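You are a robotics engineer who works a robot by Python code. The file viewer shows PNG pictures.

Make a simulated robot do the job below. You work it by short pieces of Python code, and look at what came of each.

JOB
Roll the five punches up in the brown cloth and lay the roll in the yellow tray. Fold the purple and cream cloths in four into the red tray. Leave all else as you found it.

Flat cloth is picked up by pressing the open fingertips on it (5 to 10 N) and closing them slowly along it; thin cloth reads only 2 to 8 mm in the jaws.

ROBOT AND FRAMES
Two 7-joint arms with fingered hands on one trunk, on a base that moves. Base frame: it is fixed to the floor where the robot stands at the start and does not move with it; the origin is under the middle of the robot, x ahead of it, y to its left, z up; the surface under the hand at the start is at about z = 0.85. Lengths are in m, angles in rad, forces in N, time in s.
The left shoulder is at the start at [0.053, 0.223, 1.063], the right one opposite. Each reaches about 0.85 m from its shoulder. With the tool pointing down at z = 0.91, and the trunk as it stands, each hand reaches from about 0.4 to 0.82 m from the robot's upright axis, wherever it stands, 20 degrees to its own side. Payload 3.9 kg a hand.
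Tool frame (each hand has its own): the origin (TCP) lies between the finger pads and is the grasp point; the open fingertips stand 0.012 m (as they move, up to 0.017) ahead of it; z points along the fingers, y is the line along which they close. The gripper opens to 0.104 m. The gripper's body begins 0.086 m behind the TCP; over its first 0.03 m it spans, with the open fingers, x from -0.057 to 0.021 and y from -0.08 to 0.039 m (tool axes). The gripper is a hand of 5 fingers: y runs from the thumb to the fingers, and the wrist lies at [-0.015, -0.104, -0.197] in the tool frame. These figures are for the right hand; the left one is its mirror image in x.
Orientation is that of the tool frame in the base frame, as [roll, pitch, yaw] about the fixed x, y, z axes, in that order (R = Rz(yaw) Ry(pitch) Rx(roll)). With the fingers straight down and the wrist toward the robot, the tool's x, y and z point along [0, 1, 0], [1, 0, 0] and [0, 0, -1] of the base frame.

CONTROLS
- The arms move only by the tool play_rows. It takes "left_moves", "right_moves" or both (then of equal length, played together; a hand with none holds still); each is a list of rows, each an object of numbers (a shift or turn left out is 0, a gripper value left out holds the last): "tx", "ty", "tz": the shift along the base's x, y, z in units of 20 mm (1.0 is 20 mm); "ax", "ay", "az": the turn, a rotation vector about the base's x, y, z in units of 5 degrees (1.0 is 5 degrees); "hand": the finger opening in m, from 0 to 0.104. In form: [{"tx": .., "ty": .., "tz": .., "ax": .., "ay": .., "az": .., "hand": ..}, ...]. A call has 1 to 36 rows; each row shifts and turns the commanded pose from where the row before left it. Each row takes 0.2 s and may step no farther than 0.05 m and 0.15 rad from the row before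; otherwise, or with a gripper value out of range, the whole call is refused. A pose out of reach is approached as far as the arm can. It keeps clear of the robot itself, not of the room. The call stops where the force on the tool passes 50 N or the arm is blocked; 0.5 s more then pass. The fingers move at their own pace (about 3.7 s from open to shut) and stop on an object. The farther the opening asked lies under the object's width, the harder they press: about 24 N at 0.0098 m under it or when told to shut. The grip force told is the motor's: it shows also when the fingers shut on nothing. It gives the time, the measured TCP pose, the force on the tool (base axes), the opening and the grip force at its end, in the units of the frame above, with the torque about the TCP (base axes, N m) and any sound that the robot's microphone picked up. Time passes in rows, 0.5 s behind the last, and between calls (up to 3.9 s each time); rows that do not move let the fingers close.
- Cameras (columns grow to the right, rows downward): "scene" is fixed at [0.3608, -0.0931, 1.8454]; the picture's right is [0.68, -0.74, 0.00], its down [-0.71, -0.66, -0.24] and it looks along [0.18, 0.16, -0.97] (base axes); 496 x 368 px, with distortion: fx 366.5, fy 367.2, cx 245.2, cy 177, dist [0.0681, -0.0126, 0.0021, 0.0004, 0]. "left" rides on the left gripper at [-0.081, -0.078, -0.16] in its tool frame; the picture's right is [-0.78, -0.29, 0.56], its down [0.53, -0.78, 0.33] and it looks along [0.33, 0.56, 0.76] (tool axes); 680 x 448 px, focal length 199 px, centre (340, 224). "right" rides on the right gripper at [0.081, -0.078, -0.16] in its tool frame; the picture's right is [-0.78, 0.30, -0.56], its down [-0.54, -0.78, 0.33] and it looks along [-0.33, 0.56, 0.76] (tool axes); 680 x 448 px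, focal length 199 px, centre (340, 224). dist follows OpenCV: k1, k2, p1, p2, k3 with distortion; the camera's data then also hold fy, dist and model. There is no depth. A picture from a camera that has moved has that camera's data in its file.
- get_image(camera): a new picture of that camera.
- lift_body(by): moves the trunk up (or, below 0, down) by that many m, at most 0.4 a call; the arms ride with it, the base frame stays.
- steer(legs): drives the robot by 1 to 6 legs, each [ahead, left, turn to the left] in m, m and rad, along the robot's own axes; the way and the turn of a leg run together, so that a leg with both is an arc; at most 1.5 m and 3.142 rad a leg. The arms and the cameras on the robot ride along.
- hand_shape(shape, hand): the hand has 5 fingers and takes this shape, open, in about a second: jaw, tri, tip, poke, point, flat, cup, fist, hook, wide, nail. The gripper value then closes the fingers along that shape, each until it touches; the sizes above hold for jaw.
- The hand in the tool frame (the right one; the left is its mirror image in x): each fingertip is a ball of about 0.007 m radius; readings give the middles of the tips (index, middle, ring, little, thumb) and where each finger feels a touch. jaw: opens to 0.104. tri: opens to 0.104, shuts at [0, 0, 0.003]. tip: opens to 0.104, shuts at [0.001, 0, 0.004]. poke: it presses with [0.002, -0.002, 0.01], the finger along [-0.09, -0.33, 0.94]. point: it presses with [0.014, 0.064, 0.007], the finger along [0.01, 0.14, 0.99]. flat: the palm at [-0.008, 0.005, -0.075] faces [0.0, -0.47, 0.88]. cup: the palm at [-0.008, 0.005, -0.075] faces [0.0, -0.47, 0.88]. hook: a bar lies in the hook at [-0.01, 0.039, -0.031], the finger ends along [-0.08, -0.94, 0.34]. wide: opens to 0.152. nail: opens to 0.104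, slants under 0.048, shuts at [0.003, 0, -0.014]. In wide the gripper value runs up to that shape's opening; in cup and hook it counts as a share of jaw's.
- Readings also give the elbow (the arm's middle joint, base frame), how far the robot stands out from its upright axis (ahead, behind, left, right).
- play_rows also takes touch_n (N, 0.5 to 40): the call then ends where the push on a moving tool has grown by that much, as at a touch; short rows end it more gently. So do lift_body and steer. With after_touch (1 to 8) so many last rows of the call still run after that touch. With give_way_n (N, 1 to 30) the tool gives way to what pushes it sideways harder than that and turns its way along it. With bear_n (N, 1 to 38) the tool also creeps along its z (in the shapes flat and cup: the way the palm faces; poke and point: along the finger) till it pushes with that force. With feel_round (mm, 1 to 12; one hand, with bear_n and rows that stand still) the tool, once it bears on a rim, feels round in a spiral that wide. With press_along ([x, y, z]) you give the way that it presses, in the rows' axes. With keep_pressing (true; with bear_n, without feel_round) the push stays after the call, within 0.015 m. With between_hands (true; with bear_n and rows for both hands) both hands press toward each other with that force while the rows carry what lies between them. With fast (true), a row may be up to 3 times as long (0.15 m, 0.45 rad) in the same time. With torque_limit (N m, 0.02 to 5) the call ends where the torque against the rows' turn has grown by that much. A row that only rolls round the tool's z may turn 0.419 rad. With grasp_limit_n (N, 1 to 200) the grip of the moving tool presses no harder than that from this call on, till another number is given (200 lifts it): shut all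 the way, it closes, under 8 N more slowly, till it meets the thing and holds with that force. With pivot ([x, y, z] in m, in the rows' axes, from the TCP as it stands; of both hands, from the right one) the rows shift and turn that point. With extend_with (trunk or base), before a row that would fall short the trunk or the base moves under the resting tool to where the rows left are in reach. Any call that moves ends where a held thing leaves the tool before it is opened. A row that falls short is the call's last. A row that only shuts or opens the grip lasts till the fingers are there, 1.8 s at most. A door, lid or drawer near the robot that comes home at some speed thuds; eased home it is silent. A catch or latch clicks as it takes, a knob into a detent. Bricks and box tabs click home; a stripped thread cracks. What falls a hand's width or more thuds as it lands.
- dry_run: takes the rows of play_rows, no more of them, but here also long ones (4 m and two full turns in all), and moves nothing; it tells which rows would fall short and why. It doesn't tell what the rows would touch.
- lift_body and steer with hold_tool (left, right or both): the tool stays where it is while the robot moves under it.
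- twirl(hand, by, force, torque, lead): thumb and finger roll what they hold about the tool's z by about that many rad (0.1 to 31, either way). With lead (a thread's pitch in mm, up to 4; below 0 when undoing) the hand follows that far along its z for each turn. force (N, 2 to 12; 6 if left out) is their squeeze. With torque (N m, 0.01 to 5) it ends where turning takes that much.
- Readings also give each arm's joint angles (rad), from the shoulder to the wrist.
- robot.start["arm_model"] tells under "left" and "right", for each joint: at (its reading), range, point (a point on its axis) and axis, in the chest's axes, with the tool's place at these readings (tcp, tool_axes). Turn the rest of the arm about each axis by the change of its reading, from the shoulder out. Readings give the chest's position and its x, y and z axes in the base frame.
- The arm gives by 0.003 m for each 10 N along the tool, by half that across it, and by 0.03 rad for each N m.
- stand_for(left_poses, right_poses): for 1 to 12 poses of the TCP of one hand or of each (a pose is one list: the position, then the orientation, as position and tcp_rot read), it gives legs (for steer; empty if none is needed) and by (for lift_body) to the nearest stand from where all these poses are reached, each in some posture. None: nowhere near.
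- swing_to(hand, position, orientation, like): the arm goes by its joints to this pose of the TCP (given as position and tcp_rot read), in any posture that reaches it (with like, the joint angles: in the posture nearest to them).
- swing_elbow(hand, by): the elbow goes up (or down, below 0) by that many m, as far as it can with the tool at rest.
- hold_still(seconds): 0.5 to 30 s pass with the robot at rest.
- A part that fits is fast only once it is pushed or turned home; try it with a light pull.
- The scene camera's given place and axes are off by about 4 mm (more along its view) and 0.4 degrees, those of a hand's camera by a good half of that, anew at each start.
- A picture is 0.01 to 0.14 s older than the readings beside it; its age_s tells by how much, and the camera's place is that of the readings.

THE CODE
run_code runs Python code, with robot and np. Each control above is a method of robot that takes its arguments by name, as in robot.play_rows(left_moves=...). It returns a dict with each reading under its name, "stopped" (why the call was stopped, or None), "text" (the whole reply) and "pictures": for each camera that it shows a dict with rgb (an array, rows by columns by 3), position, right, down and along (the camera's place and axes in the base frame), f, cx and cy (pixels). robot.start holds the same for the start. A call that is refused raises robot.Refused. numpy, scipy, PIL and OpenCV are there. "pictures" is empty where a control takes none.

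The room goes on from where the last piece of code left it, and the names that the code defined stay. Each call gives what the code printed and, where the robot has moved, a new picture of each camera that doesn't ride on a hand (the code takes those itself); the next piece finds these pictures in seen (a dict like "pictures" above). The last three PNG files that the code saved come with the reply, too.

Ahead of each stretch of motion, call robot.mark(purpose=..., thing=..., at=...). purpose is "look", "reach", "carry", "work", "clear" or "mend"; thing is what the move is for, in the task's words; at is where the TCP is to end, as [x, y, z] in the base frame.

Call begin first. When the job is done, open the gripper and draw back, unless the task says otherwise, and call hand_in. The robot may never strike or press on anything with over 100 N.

Request:
begin()

```text
The code runs in /workdir/runs/start0.
clock: 0.0
left_position: [0.3943, 0.2912, 1.0851]
left_tcp_rot: [-3.138, 0.003, 1.571]
left_wrist_force: [0.0, 0.0, 0.0]
left_torque: [0.0, 0.0, 0.0]
left_finger_gap: 0.1037
left_gripper_force: 0.1
left_shape: jaw
left_fingertips: [[-0.0065, 0.0581, 0.0033], [0.0111, 0.059, 0.004], [0.0285, 0.0602, 0.0001], [0.0432, 0.0566, -0.0187], [0.0006, -0.0593, 0.0024]]
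left_joint angles: [2.243, 1.251, -1.306, 2.159, 1.621, -1.714, 0.908]
left_elbow: [0.156, 0.528, 1.128]
right_position: [0.4369, 0.0077, 1.0724]
right_tcp_rot: [-3.14, 0.0, 1.571]
right_wrist_force: [0.0, 0.0, 0.0]
right_torque: [0.0, 0.0, 0.0]
right_finger_gap: 0.1037
right_gripper_force: 0.1
right_shape: jaw
right_fingertips: [[0.0058, 0.0586, 0.0025], [-0.0103, 0.0589, 0.0048], [-0.0277, 0.0593, -0.0002], [-0.0434, 0.0572, -0.0189], [-0.0006, -0.0589, 0.0014]]
right_joint angles: [2.248, 0.325, -1.445, 1.866, -1.653, 1.686, -1.611]
right_elbow: [0.326, -0.309, 1.225]
trunk travel left (down, up): [-0.186, 0.205]
robot x, y, heading: [0.002, 0.0007, -0.002]
stands out: [0.51, 0.42, 0.6, 0.37]
chest position: [0.0149, 0.0016, 1.0687]
chest axes: [[0.9885, -0.0002, -0.1514], [0.0, 1.0, -0.0015], [0.1514, 0.0015, 0.9885]]
at 0 s; pictures: scene
```

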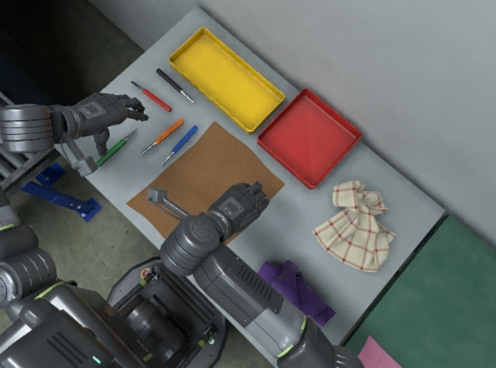

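```python
from PIL import Image
import cv2, json
print(robot.start.keys())
def save(p,name,s=1):
    im=Image.fromarray(p['rgb'])
    if s!=1: im=im.resize((int(im.width*s),int(im.height*s)),Image.LANCZOS)
    im.save(name)
P={}
for c in ['scene','left','right']:
    r=robot.get_image(camera=c)
    P[c]=r['pictures'][c]
    print(c,{k:v for k,v in P[c].items() if k!='rgb'})
save(P['scene'],'s.png',3); save(P['left'],'l.png',2); save(P['right'],'r.png',2)
print(robot.start['arm_model'])
```

```text
dict_keys(['stopped', 'text', 'clock', 'left_position', 'left_tcp_rot', 'left_wrist_force', 'left_torque', 'left_finger_gap', 'left_gripper_force', 'left_shape', 'left_fingertips', 'left_joint angles', 'left_elbow', 'right_position', 'right_tcp_rot', 'right_wrist_force', 'right_torque', 'right_finger_gap', 'right_gripper_force', 'right_shape', 'right_fingertips', 'right_joint angles', 'right_elbow', 'trunk travel left (down, up)', 'robot x, y, heading', 'stands out', 'chest position', 'chest axes', 'pictures', 'arm_model'])
scene {'position': array([ 0.3608, -0.0931,  1.8454]), 'right': array([ 0.6764, -0.7365,  0.    ]), 'down': array([-0.7144, -0.6561, -0.2431]), 'along': array([ 0.179 ,  0.1644, -0.97  ]), 'f': 366.5, 'cx': 245.2, 'cy': 177.0, 'fy': 367.2, 'dist': array([ 0.0681, -0.0126,  0.0021,  0.0004,  0.    ]), 'model': 'radial', 'age_s': 0.051}
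left {'position': array([0.3175, 0.211 , 1.245 ]), 'right': array([-0.2973, -0.7784, -0.5529]), 'down': array([-0.7781,  0.533 , -0.3322]), 'along': array([ 0.5533,  0.3315, -0.7642]), 'f': 198.7, 'cx': 340.0, 'cy': 224.0, 'age_s': 0.055}
right {'position': array([0.36  , 0.0876, 1.2319]), 'right': array([ 0.2978, -0.7755,  0.5568]), 'down': array([-0.7775, -0.5354, -0.3299]), 'along': array([ 0.5539, -0.3346, -0.7624]), 'f': 198.7, 'cx': 340.0, 'cy': 224.0, 'age_s': 0.023}
{'left': {'at': [2.24205, 1.25158, -1.30516, 2.15932, 1.62159, -1.71444, 0.90827], 'range': [[-1.15192, 2.96706], [-0.40143, 2.56563], [-2.56563, 2.56563], [0.03491, 2.51327], [-2.86234, 2.86234], [-2.00713, 2.00713], [-3.00197, 3.00197]], 'point': [[0.0386, 0.152, 0.0007], [0.0386, 0.2215, 0.0008], [0.0627, 0.3148, 0.0201], [0.13, 0.5264, 0.0808], [0.1716, 0.4633, 0.1445], [0.2382, 0.303, 0.2547], [0.2775, 0.303, 0.2163]], 'axis': [[0.0002, -1.0, -0.0015], [-0.6229, -0.0013, 0.7823], [-0.2453, -0.9493, -0.1968], [0.7961, -0.0813, -0.5997], [-0.324, 0.7797, -0.5358], [-0.5509, -0.616, -0.5631], [-0.7148, 0.0, 0.6994]], 'slides': [False, False, False, False, False, False, False], 'tcp': [0.3711, 0.288, 0.0754], 'tool_axes': [[-0.0007, 1.0, -0.0007], [0.9887, 0.0008, 0.15], [0.15, -0.0006, -0.9887]]}, 'right': {'at': [2.24781, 0.32428, -1.44461, 1.86628, -1.65335, 1.68651, -1.61146], 'range': [[-1.15192, 2.96706], [-0.40143, 2.56563], [-2.56563, 2.56563], [0.03491, 2.51327], [-2.86234, 2.86234], [-2.00713, 2.00713], [-3.00197, 3.00197]], 'point': [[0.0387, -0.1551, 0.0003], [0.0387, -0.2246, 0.0001], [0.1112, -0.256, 0.0586], [0.2839, -0.3104, 0.2008], [0.2936, -0.215, 0.2247], [0.2822, -0.011, 0.2477], [0.3216, -0.0109, 0.2092]], 'axis': [[0.0002, -1.0, -0.0015], [0.6274, 0.0013, -0.7787], [0.7382, -0.3193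, 0.5942], [-0.6536, -0.1206, 0.7472], [-0.0553, 0.9922, 0.1118], [-0.6984, 0.0416, -0.7145], [0.7152, 0.0022, -0.6989]], 'slides': [False, False, False, False, False, False, False], 'tcp': [0.4152, 0.0045, 0.0684], 'tool_axes': [[-0.0009, 1.0, 0.0022], [0.9886, 0.0005, 0.1505], [0.1505, 0.0023, -0.9886]]}}
at 0 s; pictures: s.png, l.png, r.png
```

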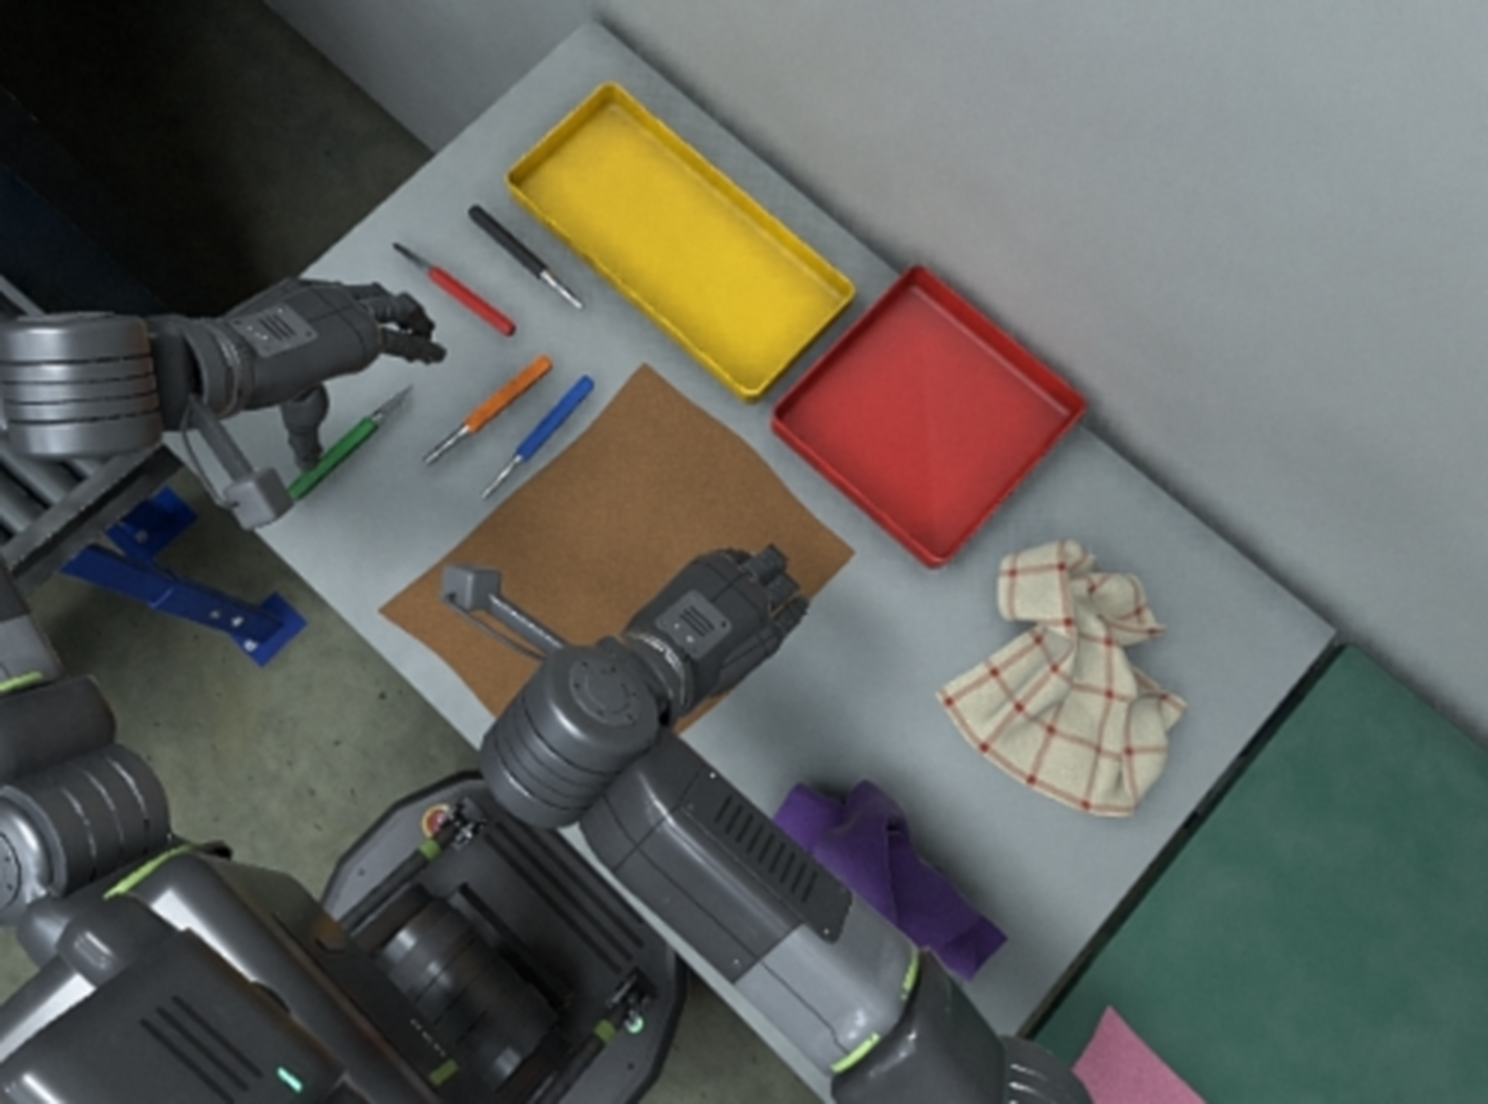

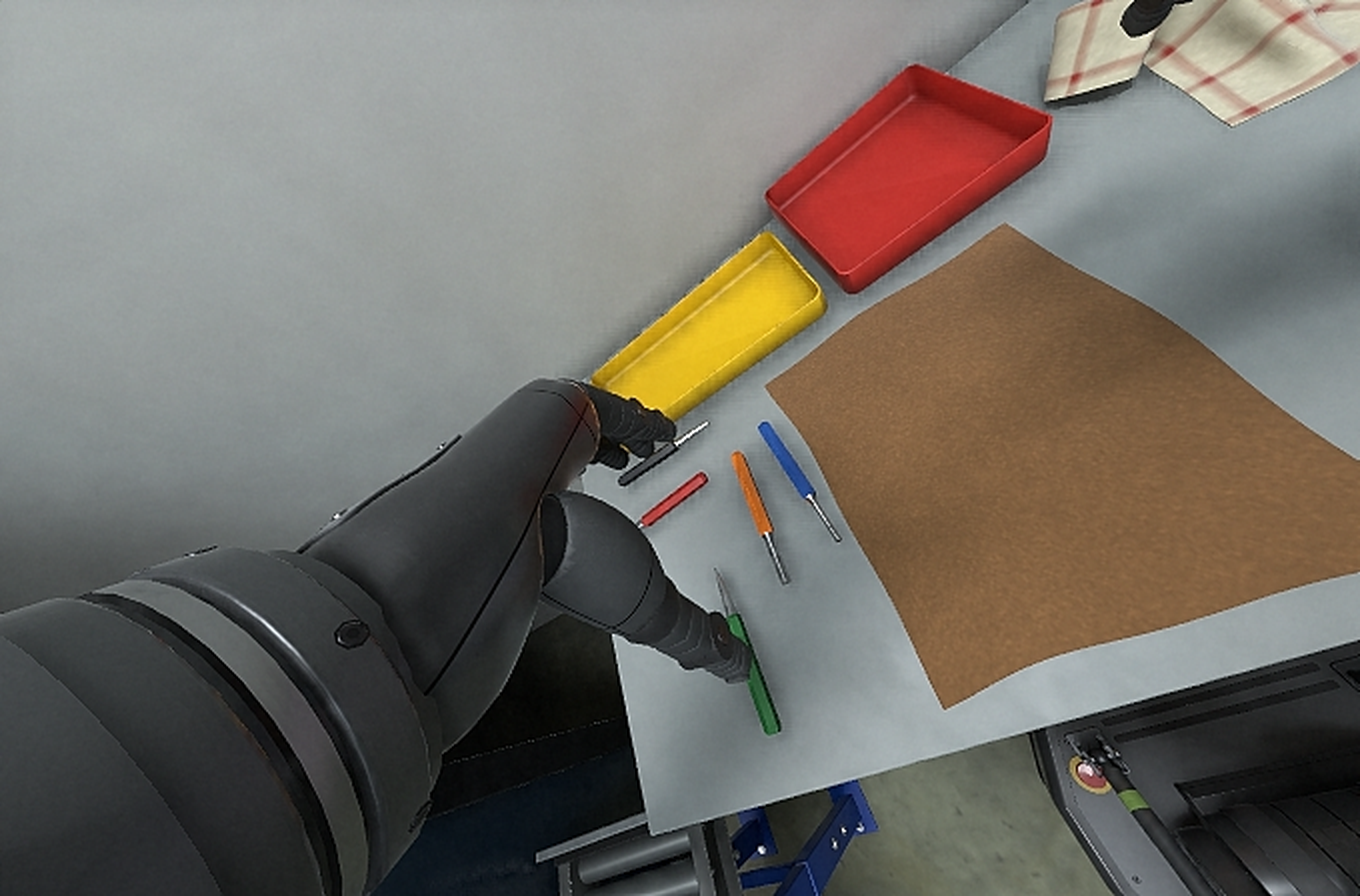

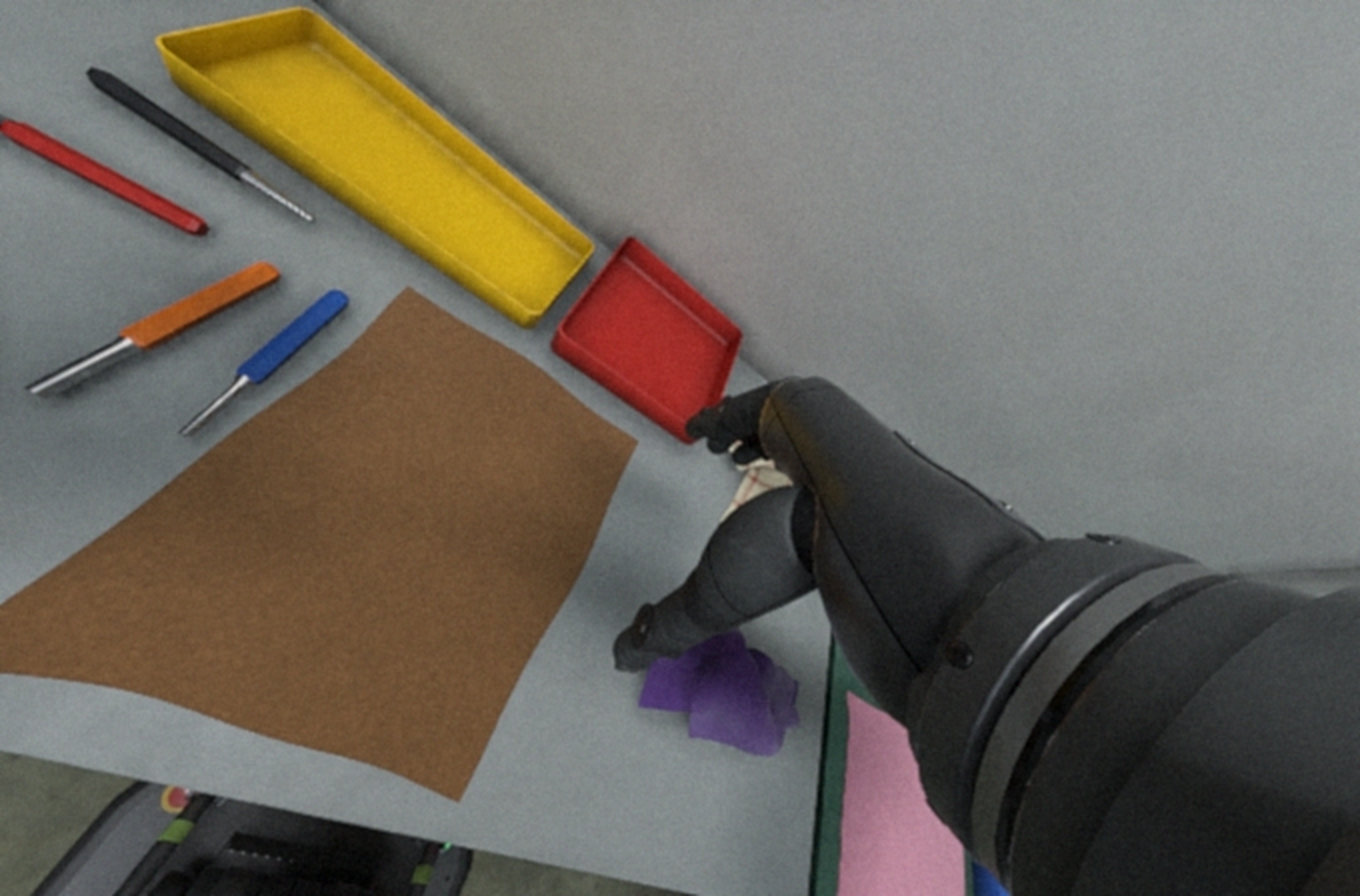

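```python
from scipy.spatial.transform import Rotation as Rot
from PIL import ImageDraw
def proj(p,X):
    X=np.asarray(X,float); d=X-p['position']
    x=d@p['right']; y=d@p['down']; z=d@p['along']
    x=x/z; y=y/z
    if 'dist' in p:
        k1,k2,p1,p2,k3=p['dist']; r2=x*x+y*y
        k=1+k1*r2+k2*r2**2+k3*r2**3
        x,y=x*k+2*p1*x*y+p2*(r2+2*x*x), y*k+p1*(r2+2*y*y)+2*p2*x*y
    u=p['f']*x+p['cx']; v=p.get('fy',p['f'])*y+p['cy']
    u=np.where(z>0.01,u,-1e4)
    return np.stack([u,v],-1)
def ray(p,u,v):
    x=(u-p['cx'])/p['f']; y=(v-p['cy'])/p.get('fy',p['f'])
    if 'dist' in p:
        x,y=cv2.undistortPoints(np.array([[[x,y]]],float),np.eye(3),np.array(p['dist']))[0,0]
    d=x*p['right']+y*p['down']+p['along']
    return d/np.linalg.norm(d)
def bp(p,u,v,z=0.85):
    d=ray(p,u,v); t=(z-p['position'][2])/d[2]
    return p['position']+t*d
def tri(obs):
    A=np.zeros((3,3)); b=np.zeros(3)
    for p,u,v in obs:
        d=ray(p,u,v); M=np.eye(3)-np.outer(d,d); A+=M; b+=M@p['position']
    X=np.linalg.solve(A,b)
    return X,[np.round(proj(p,X)-[u,v],1) for p,u,v in obs]
def top(p,name=None,xr=(0.2,0.95),yr=(-0.65,0.65),z=0.85,s=1100,grid=0.05,pts=None):
    H=int((xr[1]-xr[0])*s); W=int((yr[1]-yr[0])*s)
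    xs=xr[1]-(np.arange(H)+.5)/s; ys=yr[1]-(np.arange(W)+.5)/s
    X=np.stack(np.broadcast_arrays(xs[:,None],ys[None,:],z),-1)
    uv=proj(p,X).astype(np.float32)
    im=cv2.remap(p['rgb'],uv[...,0],uv[...,1],cv2.INTER_CUBIC)
    I=Image.fromarray(im); 
    if grid:
        d=ImageDraw.Draw(I,'RGBA')
        for x in np.arange(np.ceil(xr[0]/grid-1e-6)*grid,xr[1],grid):
            r=(xr[1]-x)*s; d.line([(0,r),(W,r)],fill=(255,255,255,50)); d.text((2,r),'%.2f'%x,fill=(0,255,255,255))
        for y in np.arange(np.ceil(yr[0]/grid-1e-6)*grid,yr[1],grid):
            c=(yr[1]-y)*s; d.line([(c,0),(c,H)],fill=(255,255,255,50)); d.text((c+2,2),'%.2f'%y,fill=(0,255,255,255))
    if pts is not None:
        d=ImageDraw.Draw(I,'RGBA')
        for q in pts:
            c=(yr[1]-q[1])*s; r=(xr[1]-q[0])*s
            d.ellipse([c-3,r-3,c+3,r+3],outline=(0,255,0,255))
    if name: I.save(name)
    return I
top(P['scene'],'s.png');top(P['left'],'l.png');top(P['right'],'r.png')
# cloth corners
S,L,R=P['scene'],P['left'],P['right']
def s3(u,v): return ((u+.5)/3-.5,(v+.5)/3-.5)
def s2(u,v): return ((u+.5)/2-.5,(v+.5)/2-.5)
print(tri([(S,*s3(644,363)),(L,*s2(765,386)),(R,*s2(408,287))]))
print(tri([(S,*s3(854,551)),(L,*s2(1005,223)),(R,*s2(637,442))]))
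print(tri([(S,*s3(379,610)),(L,*s2(945,710))]))
print(tri([(L,*s2(765,386)),(R,*s2(408,287))]))
print(tri([(L,*s2(1005,223)),(R,*s2(637,442))]))
```

```text
(array([0.60827472, 0.24927872, 0.85277472]), [array([1.6, 1. ]), array([-0. , -0.5]), array([-3.8, -1.7])])
(array([ 0.60231782, -0.01918666,  0.85867565]), [array([0.3, 0.5]), array([ 0.3, -1.2]), array([-1.3, -0.3])])
(array([0.27412581, 0.25559478, 0.87893841]), [array([ 0.3, -0.2]), array([0.4, 0.8])])
(array([0.62389623, 0.25214211, 0.83070234]), [array([-0.1, -0.1]), array([-0.1,  0.2])])
(array([ 0.61428299, -0.02762702,  0.84097754]), [array([-0.4, -0.2]), array([-0.1,  0.3])])
at 0 s; pictures: s.png, l.png, r.png
```

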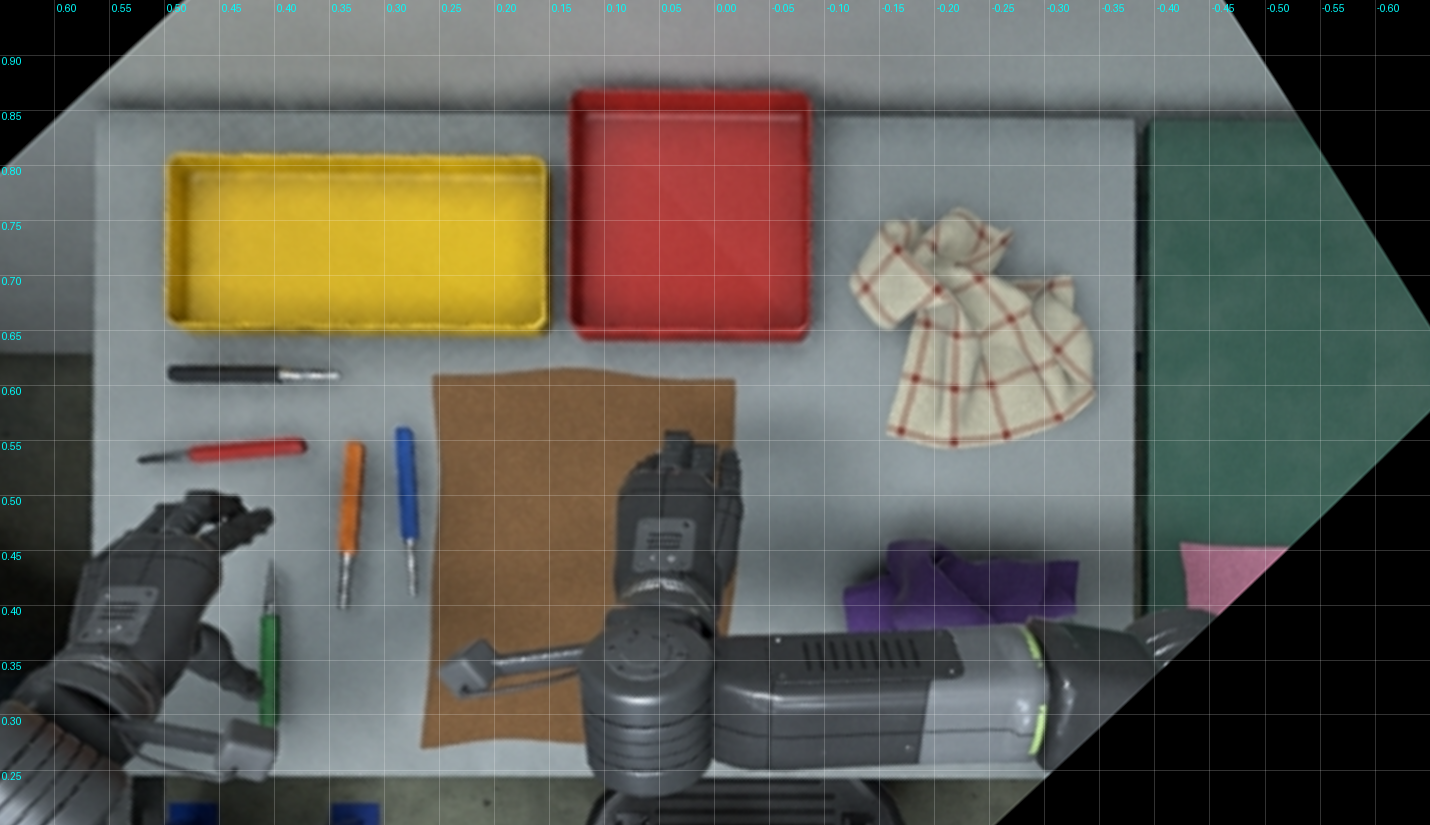

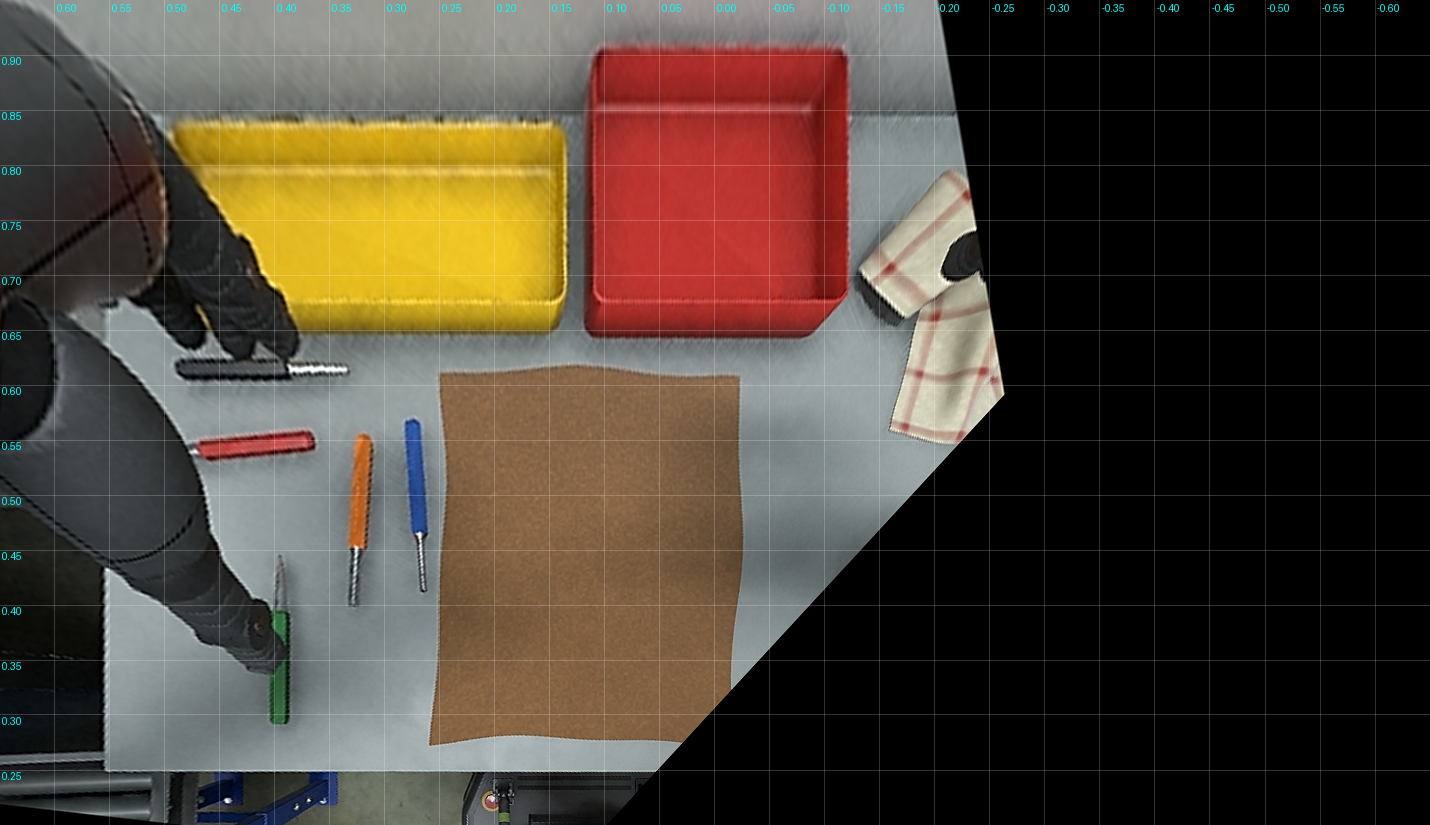

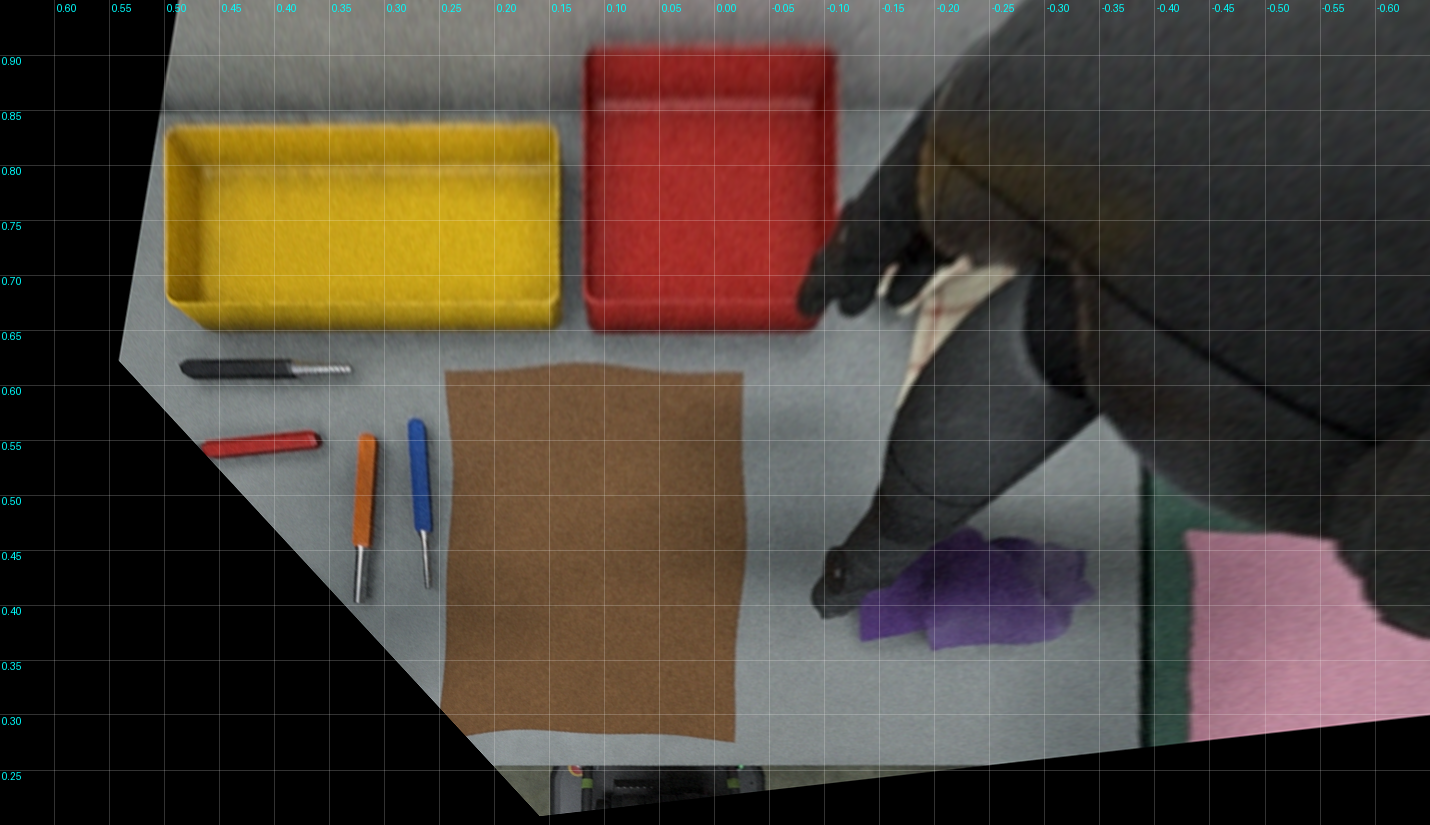

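```python
def avg(cam,n=6):
    ps=[robot.get_image(camera=cam)['pictures'][cam] for i in range(n)]
    p=dict(ps[-1]); p['rgb']=np.mean([q['rgb'].astype(float) for q in ps],0).round().astype(np.uint8); return p
S,L,R=avg('scene'),avg('left'),avg('right')
S0,L0,R0=S,L,R
def crop(p,box,s,name=None):
    I=Image.fromarray(p['rgb']).crop(box); I=I.resize((I.width*s,I.height*s),Image.BICUBIC)
    if name: I.save(name)
    return I
crop(L,(300,200,440,380),6,'l.png'); crop(R,(0,20,200,230),5,'r.png')
crop(S,(240,160,420,340),6,'s.png')
r=robot.dry_run(left_moves=[dict(tx=0,ty=0,tz=-10)])
print(r)
```

```text
{'stopped': None, 'text': 'every row is in reach\nleft fingertips at the last pose, as now bent (base frame): [[0.451, 0.284, 0.883], [0.452, 0.301, 0.882], [0.453, 0.318, 0.886], [0.45, 0.333, 0.905], [0.334, 0.29, 0.885]]', 'every row is in reach': '', 'left fingertips at the last pose, as now bent (base frame)': [[0.451, 0.284, 0.883], [0.452, 0.301, 0.882], [0.453, 0.318, 0.886], [0.45, 0.333, 0.905], [0.334, 0.29, 0.885]], 'pictures': {}}
at 0 s; pictures: scene, l.png, r.png, s.png
```

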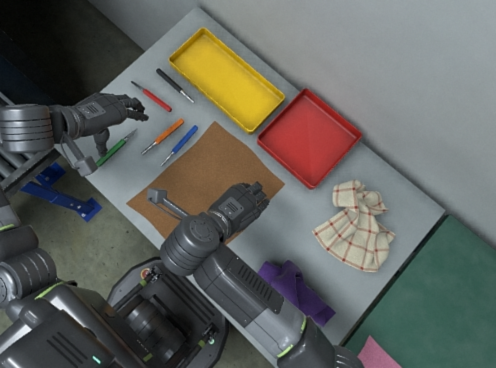

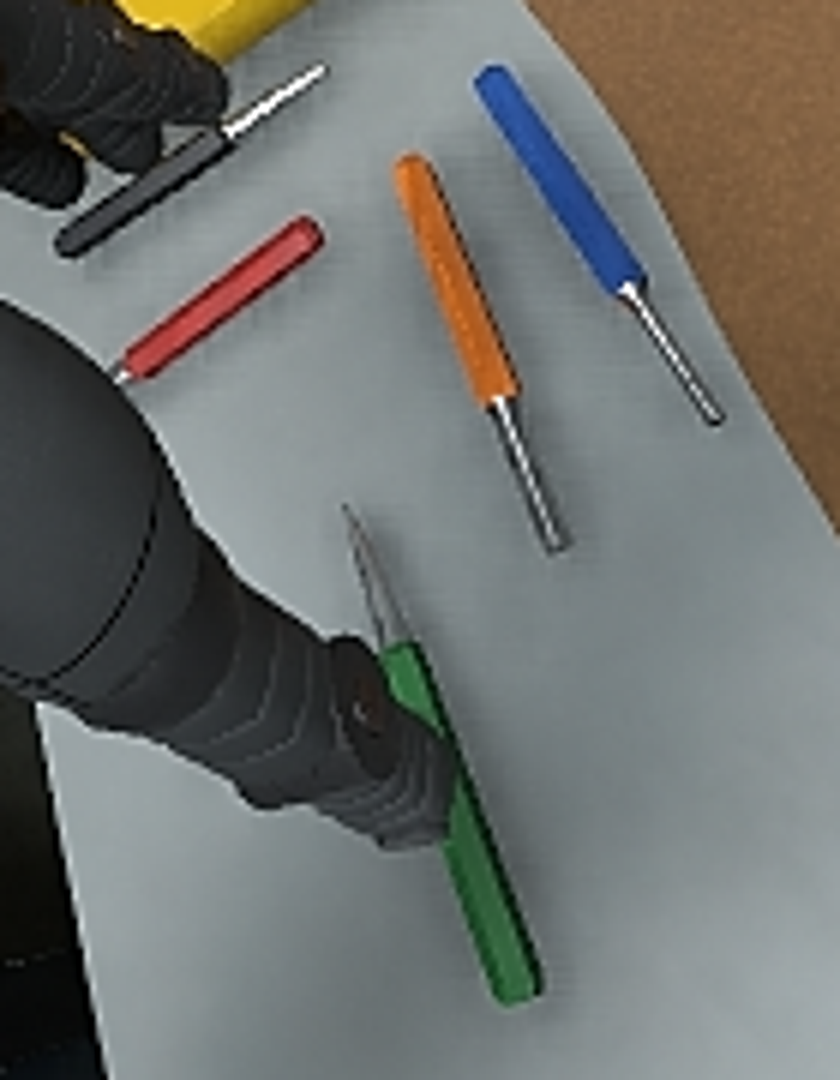

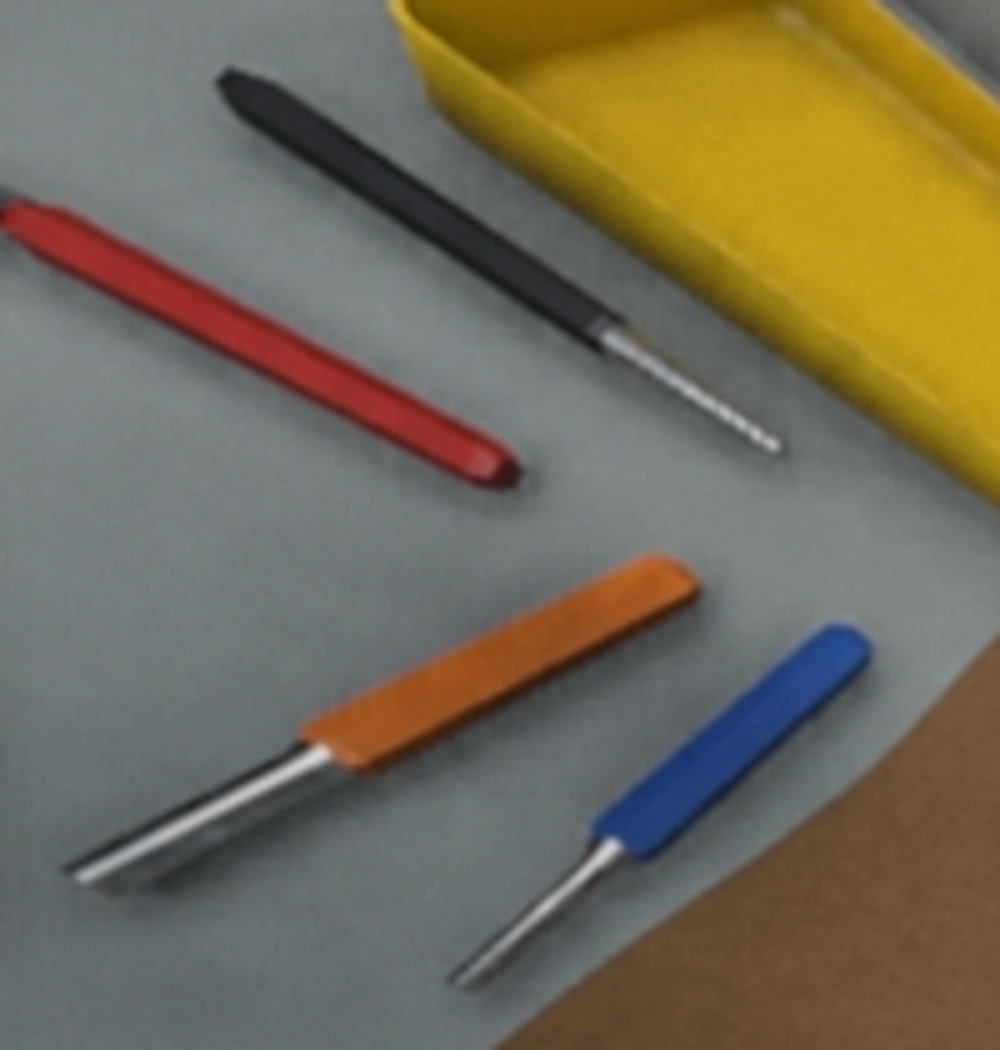

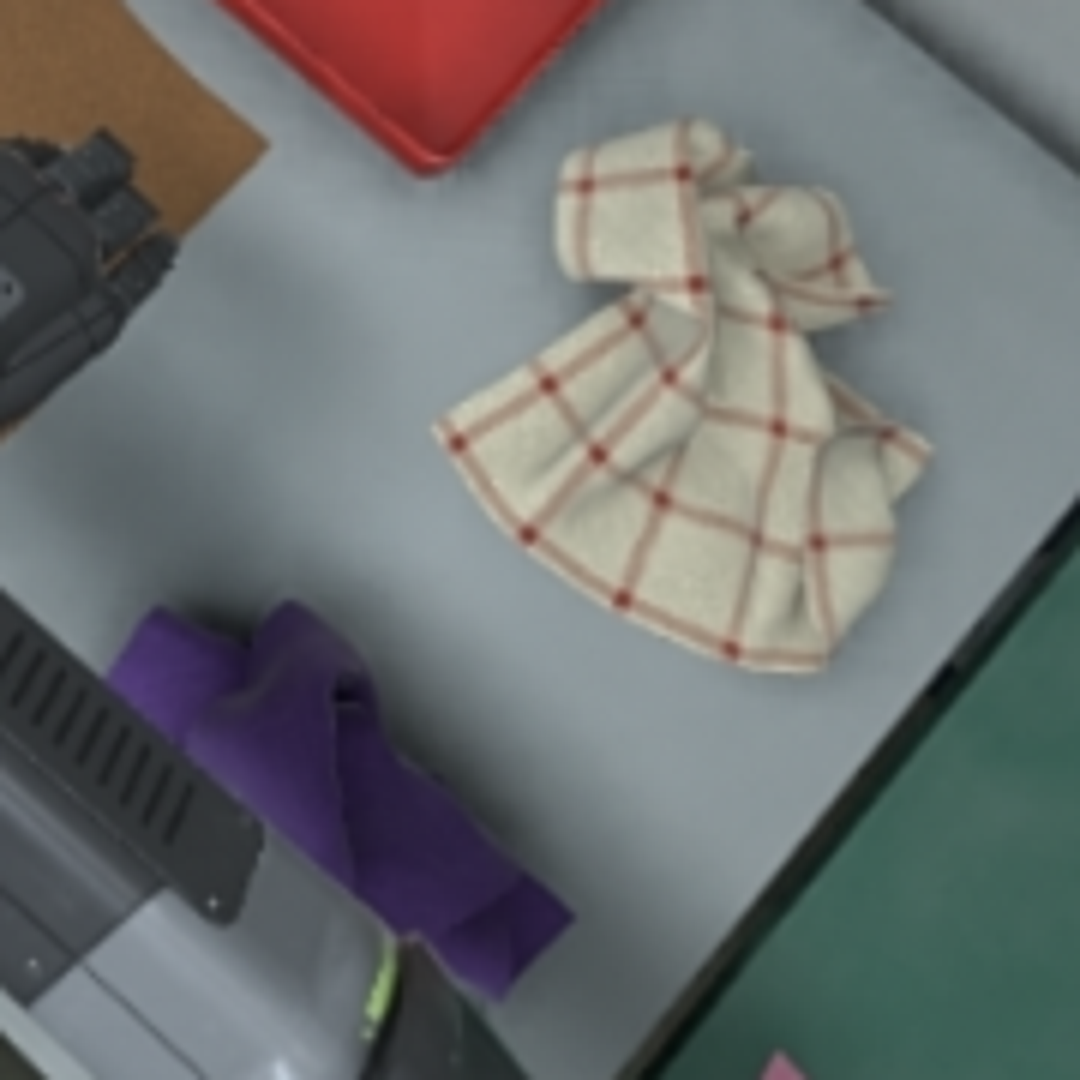

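```python
from scipy.optimize import least_squares
from scipy.spatial.transform import Slerp
AM=robot.start['arm_model']
ST=dict(robot.start)
RD=np.array([[0,1,0],[1,0,0],[0,0,-1.]])
def ori(yaw=0,pitch=0,roll=0):
    return Rot.from_euler('ZYX',[yaw,pitch,roll],degrees=True).as_matrix()@RD
def unori(Rm): return np.round(Rot.from_matrix(Rm@RD.T).as_euler('ZYX',degrees=True),1)
def pose(h,st=None):
    st=st or ST
    return np.array(st[h+'_position'],float),Rot.from_euler('xyz',st[h+'_tcp_rot']).as_matrix()
def fk(h,q,st=None,full=False,chest=None):
    st=st or ST; m=AM[h]
    Rm=np.eye(3); t=np.zeros(3); pts=[]
    for i in range(7):
        a=np.array(m['axis'][i]); a=a/np.linalg.norm(a); p=np.array(m['point'][i])
        pts.append(Rm@p+t)
        Ri=Rot.from_rotvec(a*(q[i]-m['at'][i])).as_matrix()
        t=Rm@(p-Ri@p)+t; Rm=Rm@Ri
    cp,C=chest if chest else (np.array(st['chest position']),np.array(st['chest axes']).T)
    P=cp+C@(Rm@np.array(m['tcp'])+t); Ro=C@Rm@np.array(m['tool_axes']).T
    if full: return P,Ro,[cp+C@p for p in pts]
    return P,Ro
for h in ['left','right']:
    P_,R_,pts=fk(h,ST[h+'_joint angles'],full=True); print(P_,unori(R_),np.round(pts,3))
def ik(h,P,Rm,q0,st=None,chest=None,w=0.01,margin=0.03):
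    rg=np.array(AM[h]['range']); lo=rg[:,0]+margin; hi=rg[:,1]-margin
    q0=np.clip(q0,lo+1e-3,hi-1e-3)
    def f(q):
        p,r=fk(h,q,st,chest=chest)
        return np.r_[(p-P)*10,Rot.from_matrix(r@Rm.T).as_rotvec()*2,w*(q-q0)]
    s=least_squares(f,q0,bounds=(lo,hi),max_nfev=60)
    return s.x,np.linalg.norm(s.fun[:6])
def rowsto(p0,R0_,p1,R1,n=1,hand=None):
    d=(np.array(p1)-p0)/n/0.02; a=np.degrees(Rot.from_matrix(R1@R0_.T).as_rotvec())/n/5
    r=dict(tx=float(d[0]),ty=float(d[1]),tz=float(d[2]),ax=float(a[0]),ay=float(a[1]),az=float(a[2]))
    if hand is not None: r['hand']=hand
    return [dict(r) for i in range(n)]
def dry(h,wps,show=True):
    p,Rm=pose(h); rows=[]
    for q,Q in wps:
        rows+=rowsto(p,Rm,q,Q); p,Rm=np.array(q,float),Q
    r=robot.dry_run(**{h+'_moves':rows})
    t=r['text'].split('\n'); t=[x for x in t if 'fingertips' not in x]
    if show: print(h,' | '.join(t))
    return r
for bx in [0,-0.12]:
  for nm,x,y,yaw in [('black',.612,.43,0),('red',.545,.42,0),('orange',.49,.325,-90),('blue',.51,.272,-90),('green',.345,.396,-90),('green+',.345,.396,90),('place',.52,.115,0),('placeN',.36,.115,0),('tray',.72,.32,0),('near',.30,.2,-20),('far',.68,.2,-20)]:
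    print(bx,nm,end=': '); dry('left',[([x-bx,y,0.95],ori(yaw)),([x-bx,y,0.862],ori(yaw))])
```

```text
[0.39336456 0.2895548  1.08682391] [ 0.   0.  -0.1] [[0.053 0.154 1.063]
 [0.053 0.223 1.063]
 [0.08  0.316 1.079]
 [0.156 0.528 1.128]
 [0.206 0.465 1.185]
 [0.289 0.305 1.284]
 [0.322 0.305 1.24 ]]
[0.43586999 0.00593695 1.07349954] [-0.   0.1  0.1] [[ 0.053 -0.154  1.063]
 [ 0.053 -0.223  1.063]
 [ 0.134 -0.254  1.11 ]
 [ 0.326 -0.309  1.225]
 [ 0.339 -0.213  1.247]
 [ 0.332 -0.009  1.271]
 [ 0.365 -0.009  1.227]]
0 black: left every row is in reach
0 red: left every row is in reach
0 orange: left every row is in reach
0 blue: left every row is in reach
0 green: left every row is in reach
0 green+: left every row is in reach
0 place: left every row is in reach
0 placeN: left left hand would fall short: row 2 (row 2: joint 4 at its end (1 is at the shoulder); short by 0.073 m and 0.0 rad; the last pose is in reach with the trunk moved by 0.05 m; with extend_with the robot looks for a place from which the rows are in reach)
0 tray: left every row is in reach
0 near: left left hand would fall short: row 1, 2 (row 1: joint 4 at its end (1 is at the shoulder); short by 0.072 m and 0.122 rad; the last pose is in reach with the trunk moved by 0.15 m; with extend_with the robot looks for a place from which the rows are in reach)
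0 far: left every row is in reach
-0.12 black: left every row is in reach
-0.12 red: left every row is in reach
-0.12 orange: left every row is in reach
-0.12 blue: left every row is in reach
-0.12 green: left every row is in reach
-0.12 green+: left every row is in reach
-0.12 place: left every row is in reach
-0.12 placeN: left every row is in reach
-0.12 tray: left left hand would fall short: row 1, 2 (row 1: the arm is stretched; short by 0.071 m and 0.0 rad; no clear posture reaches the last pose from here; it does with the base 0.1 m ahead and 0.0 to the left and the trunk moved by -0.15; with extend_with the robot looks for a place from which the rows are in reach)
-0.12 near: left every row is in reach
-0.12 far: left left hand would fall short: row 1, 2 (row 1: the arm is stretched; short by 0.03 m and 0.017 rad; the last pose is in reach with the trunk moved by -0.1 m; with extend_with the robot looks for a place from which the rows are in reach)
at 0 s; pictures: scene
```

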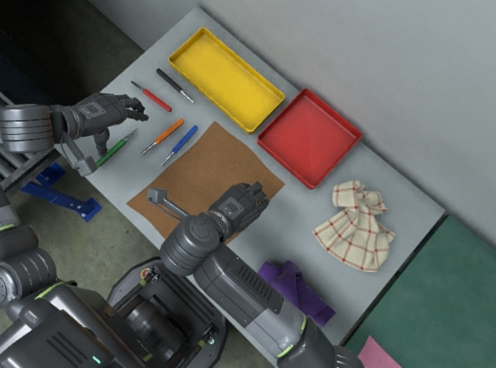

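```python
from scipy.interpolate import PchipInterpolator
LOG=[]
def upd(r,show=True,hands=('left','right')):
    for k,v in r.items():
        if k not in('pictures',): ST[k]=v
    LOG.append({k:v for k,v in r.items() if k!='pictures'})
    if show:
        if r.get('stopped'): print('STOPPED:',r['stopped'])
        extra=[l for l in r['text'].split('\n') if not (l.startswith('left_') or l.startswith('right_') or l.startswith('chest') or l.startswith('trunk travel') or l.startswith('stands out') or l.startswith('robot x') or l.startswith('clock'))]
        if extra: print('  >>',' | '.join(extra))
        for h in hands:
            p,Rm=pose(h)
            print(' t=%.1f'%ST['clock'],h,np.round(p,4),unori(Rm),'F',ST[h+'_wrist_force'],'gap',ST[h+'_finger_gap'],'grip',ST[h+'_gripper_force'],[ (k,v) for k,v in r.items() if k.startswith(h) and 'touch' in k])
    return r
def cur(h):
    p,Rm=pose(h); return np.r_[p,Rot.from_matrix(Rm@RD.T).as_euler('ZYX',degrees=True)]
def W(x,y,z,yaw=0,pitch=0,roll=0,hand=None,v=None): return dict(p=np.array([x,y,z,yaw,pitch,roll],float),hand=hand,v=v)
def plan(paths,v=0.042,w=7.5,acc=0.45,start=None):
    # paths: {hand:[W,...]} with equal counts; gives rows for each hand, smooth through the way points
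    hs=list(paths); n=len(paths[hs[0]])
    K={h:np.array([(start or {}).get(h,cur(h))]+[q['p'] for q in paths[h]]) for h in hs}
    vs=[min([paths[h][i]['v'] or v for h in hs]) for i in range(n)]
    seg=[max(max(np.linalg.norm(K[h][i+1,:3]-K[h][i,:3]),np.abs(K[h][i+1,3:]-K[h][i,3:]).max()*0.004,1e-4) for h in hs) for i in range(n)]
    s=np.r_[0,np.cumsum(seg)]
    F={h:PchipInterpolator(s,K[h],axis=0) for h in hs}
    N=600; u=np.linspace(0,s[-1],N+1); idx=np.clip(np.searchsorted(s,(u[1:]+u[:-1])/2)-1,0,n-1)
    ds=np.zeros(N); vl=np.ones(N)*1e9
    for h in hs:
        X=F[h](u); dp=np.linalg.norm(np.diff(X[:,:3],axis=0),axis=1)
        Q=Rot.from_euler('ZYX',X[:,3:],degrees=True); da=np.degrees((Q[1:]*Q[:-1].inv()).magnitude())
        ds=np.maximum(ds,np.maximum(dp/v,da/w))
        vl=np.minimum(vl,1/np.maximum(np.maximum(dp/np.array(vs)[idx],da/w),1e-9))
    ds=np.maximum(ds,1e-9); sp=np.minimum(vl*ds,1.0)   # share of the full speed
    a=0.0
    for i in range(N): a=min(sp[i],np.sqrt(a*a+2*acc*ds[i])); sp[i]=a
    a=0.0
    for i in range(N-1,-1,-1): a=min(sp[i],np.sqrt(a*a+2*acc*ds[i])); sp[i]=a
    T=np.r_[0,np.cumsum(ds/sp)]; m=max(1,int(np.ceil(T[-1])))
    ur=np.interp(np.linspace(0,T[-1],m+1),T,u)
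    out={}
    for h in hs:
        X=F[h](ur); rows=[]
        for i in range(m):
            k=min(max(np.searchsorted(s,ur[i+1]-1e-9)-1,0),n-1)
            hv=[q['hand'] for q in paths[h][:k+1] if q['hand'] is not None]
            rows+=rowsto(X[i,:3],ori(*X[i,3:]),X[i+1,:3],ori(*X[i+1,3:]),1,hv[-1] if hv else None)
        out[h+'_moves']=rows
    return out
def check(**paths):
    kw={k:paths.pop(k) for k in ['v','w'] if k in paths}
    R_=plan(paths,**kw); n=len(list(R_.values())[0])
    if n>36:
        def merge(rows):
            o=[]
            for i in range(0,len(rows),2):
                c=rows[i:i+2]; d={k:sum(x[k] for x in c) for k in ['tx','ty','tz']}
                Q=Rot.identity()
                for x in c: Q=Rot.from_rotvec(np.radians(5*np.array([x['ax'],x['ay'],x['az']])))*Q
                d.update(dict(zip(['ax','ay','az'],map(float,np.degrees(Q.as_rotvec())/5)))); o.append(d)
            return o
        R_={k:merge(x) for k,x in R_.items()}
    r=robot.dry_run(**R_); t=[x for x in r['text'].split('\n') if 'fingertips' not in x]
    print(n,'rows:',' | '.join(t)); return t==['every row is in reach']
def go(left=None,right=None,v=0.042,w=7.5,show=True,pad=0,**kw):
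    paths={h:p for h,p in [('left',left),('right',right)] if p}
    R_=plan(paths,v,w)
    for k in R_: R_[k]+= [{} for i in range(pad)]
    n=len(list(R_.values())[0])
    for i in range(0,n,36):
        r=robot.play_rows(**{k:x[i:i+36] for k,x in R_.items()},**kw)
        upd(r,show and (i+36>=n or bool(r['stopped'])),list(paths))
        if r['stopped']: break
    return r
def mark(purpose,thing,at): robot.mark(purpose=purpose,thing=thing,at=[round(float(a),3) for a in at[:3]])
def tips(h):
    p,Rm=pose(h); return p+np.array(ST[h+'_fingertips'])@Rm.T
top(L,'l.png',xr=(0.27,0.68),yr=(0.2,0.56),z=0.857,s=2600,grid=0.02)
top(S,'s.png',xr=(0.27,0.68),yr=(0.2,0.56),z=0.857,s=2600,grid=0.02)
top(R,'r.png',xr=(0.27,0.68),yr=(0.2,0.56),z=0.857,s=2600,grid=0.02)
```

```text
at 0 s; pictures: l.png, s.png, r.png
```

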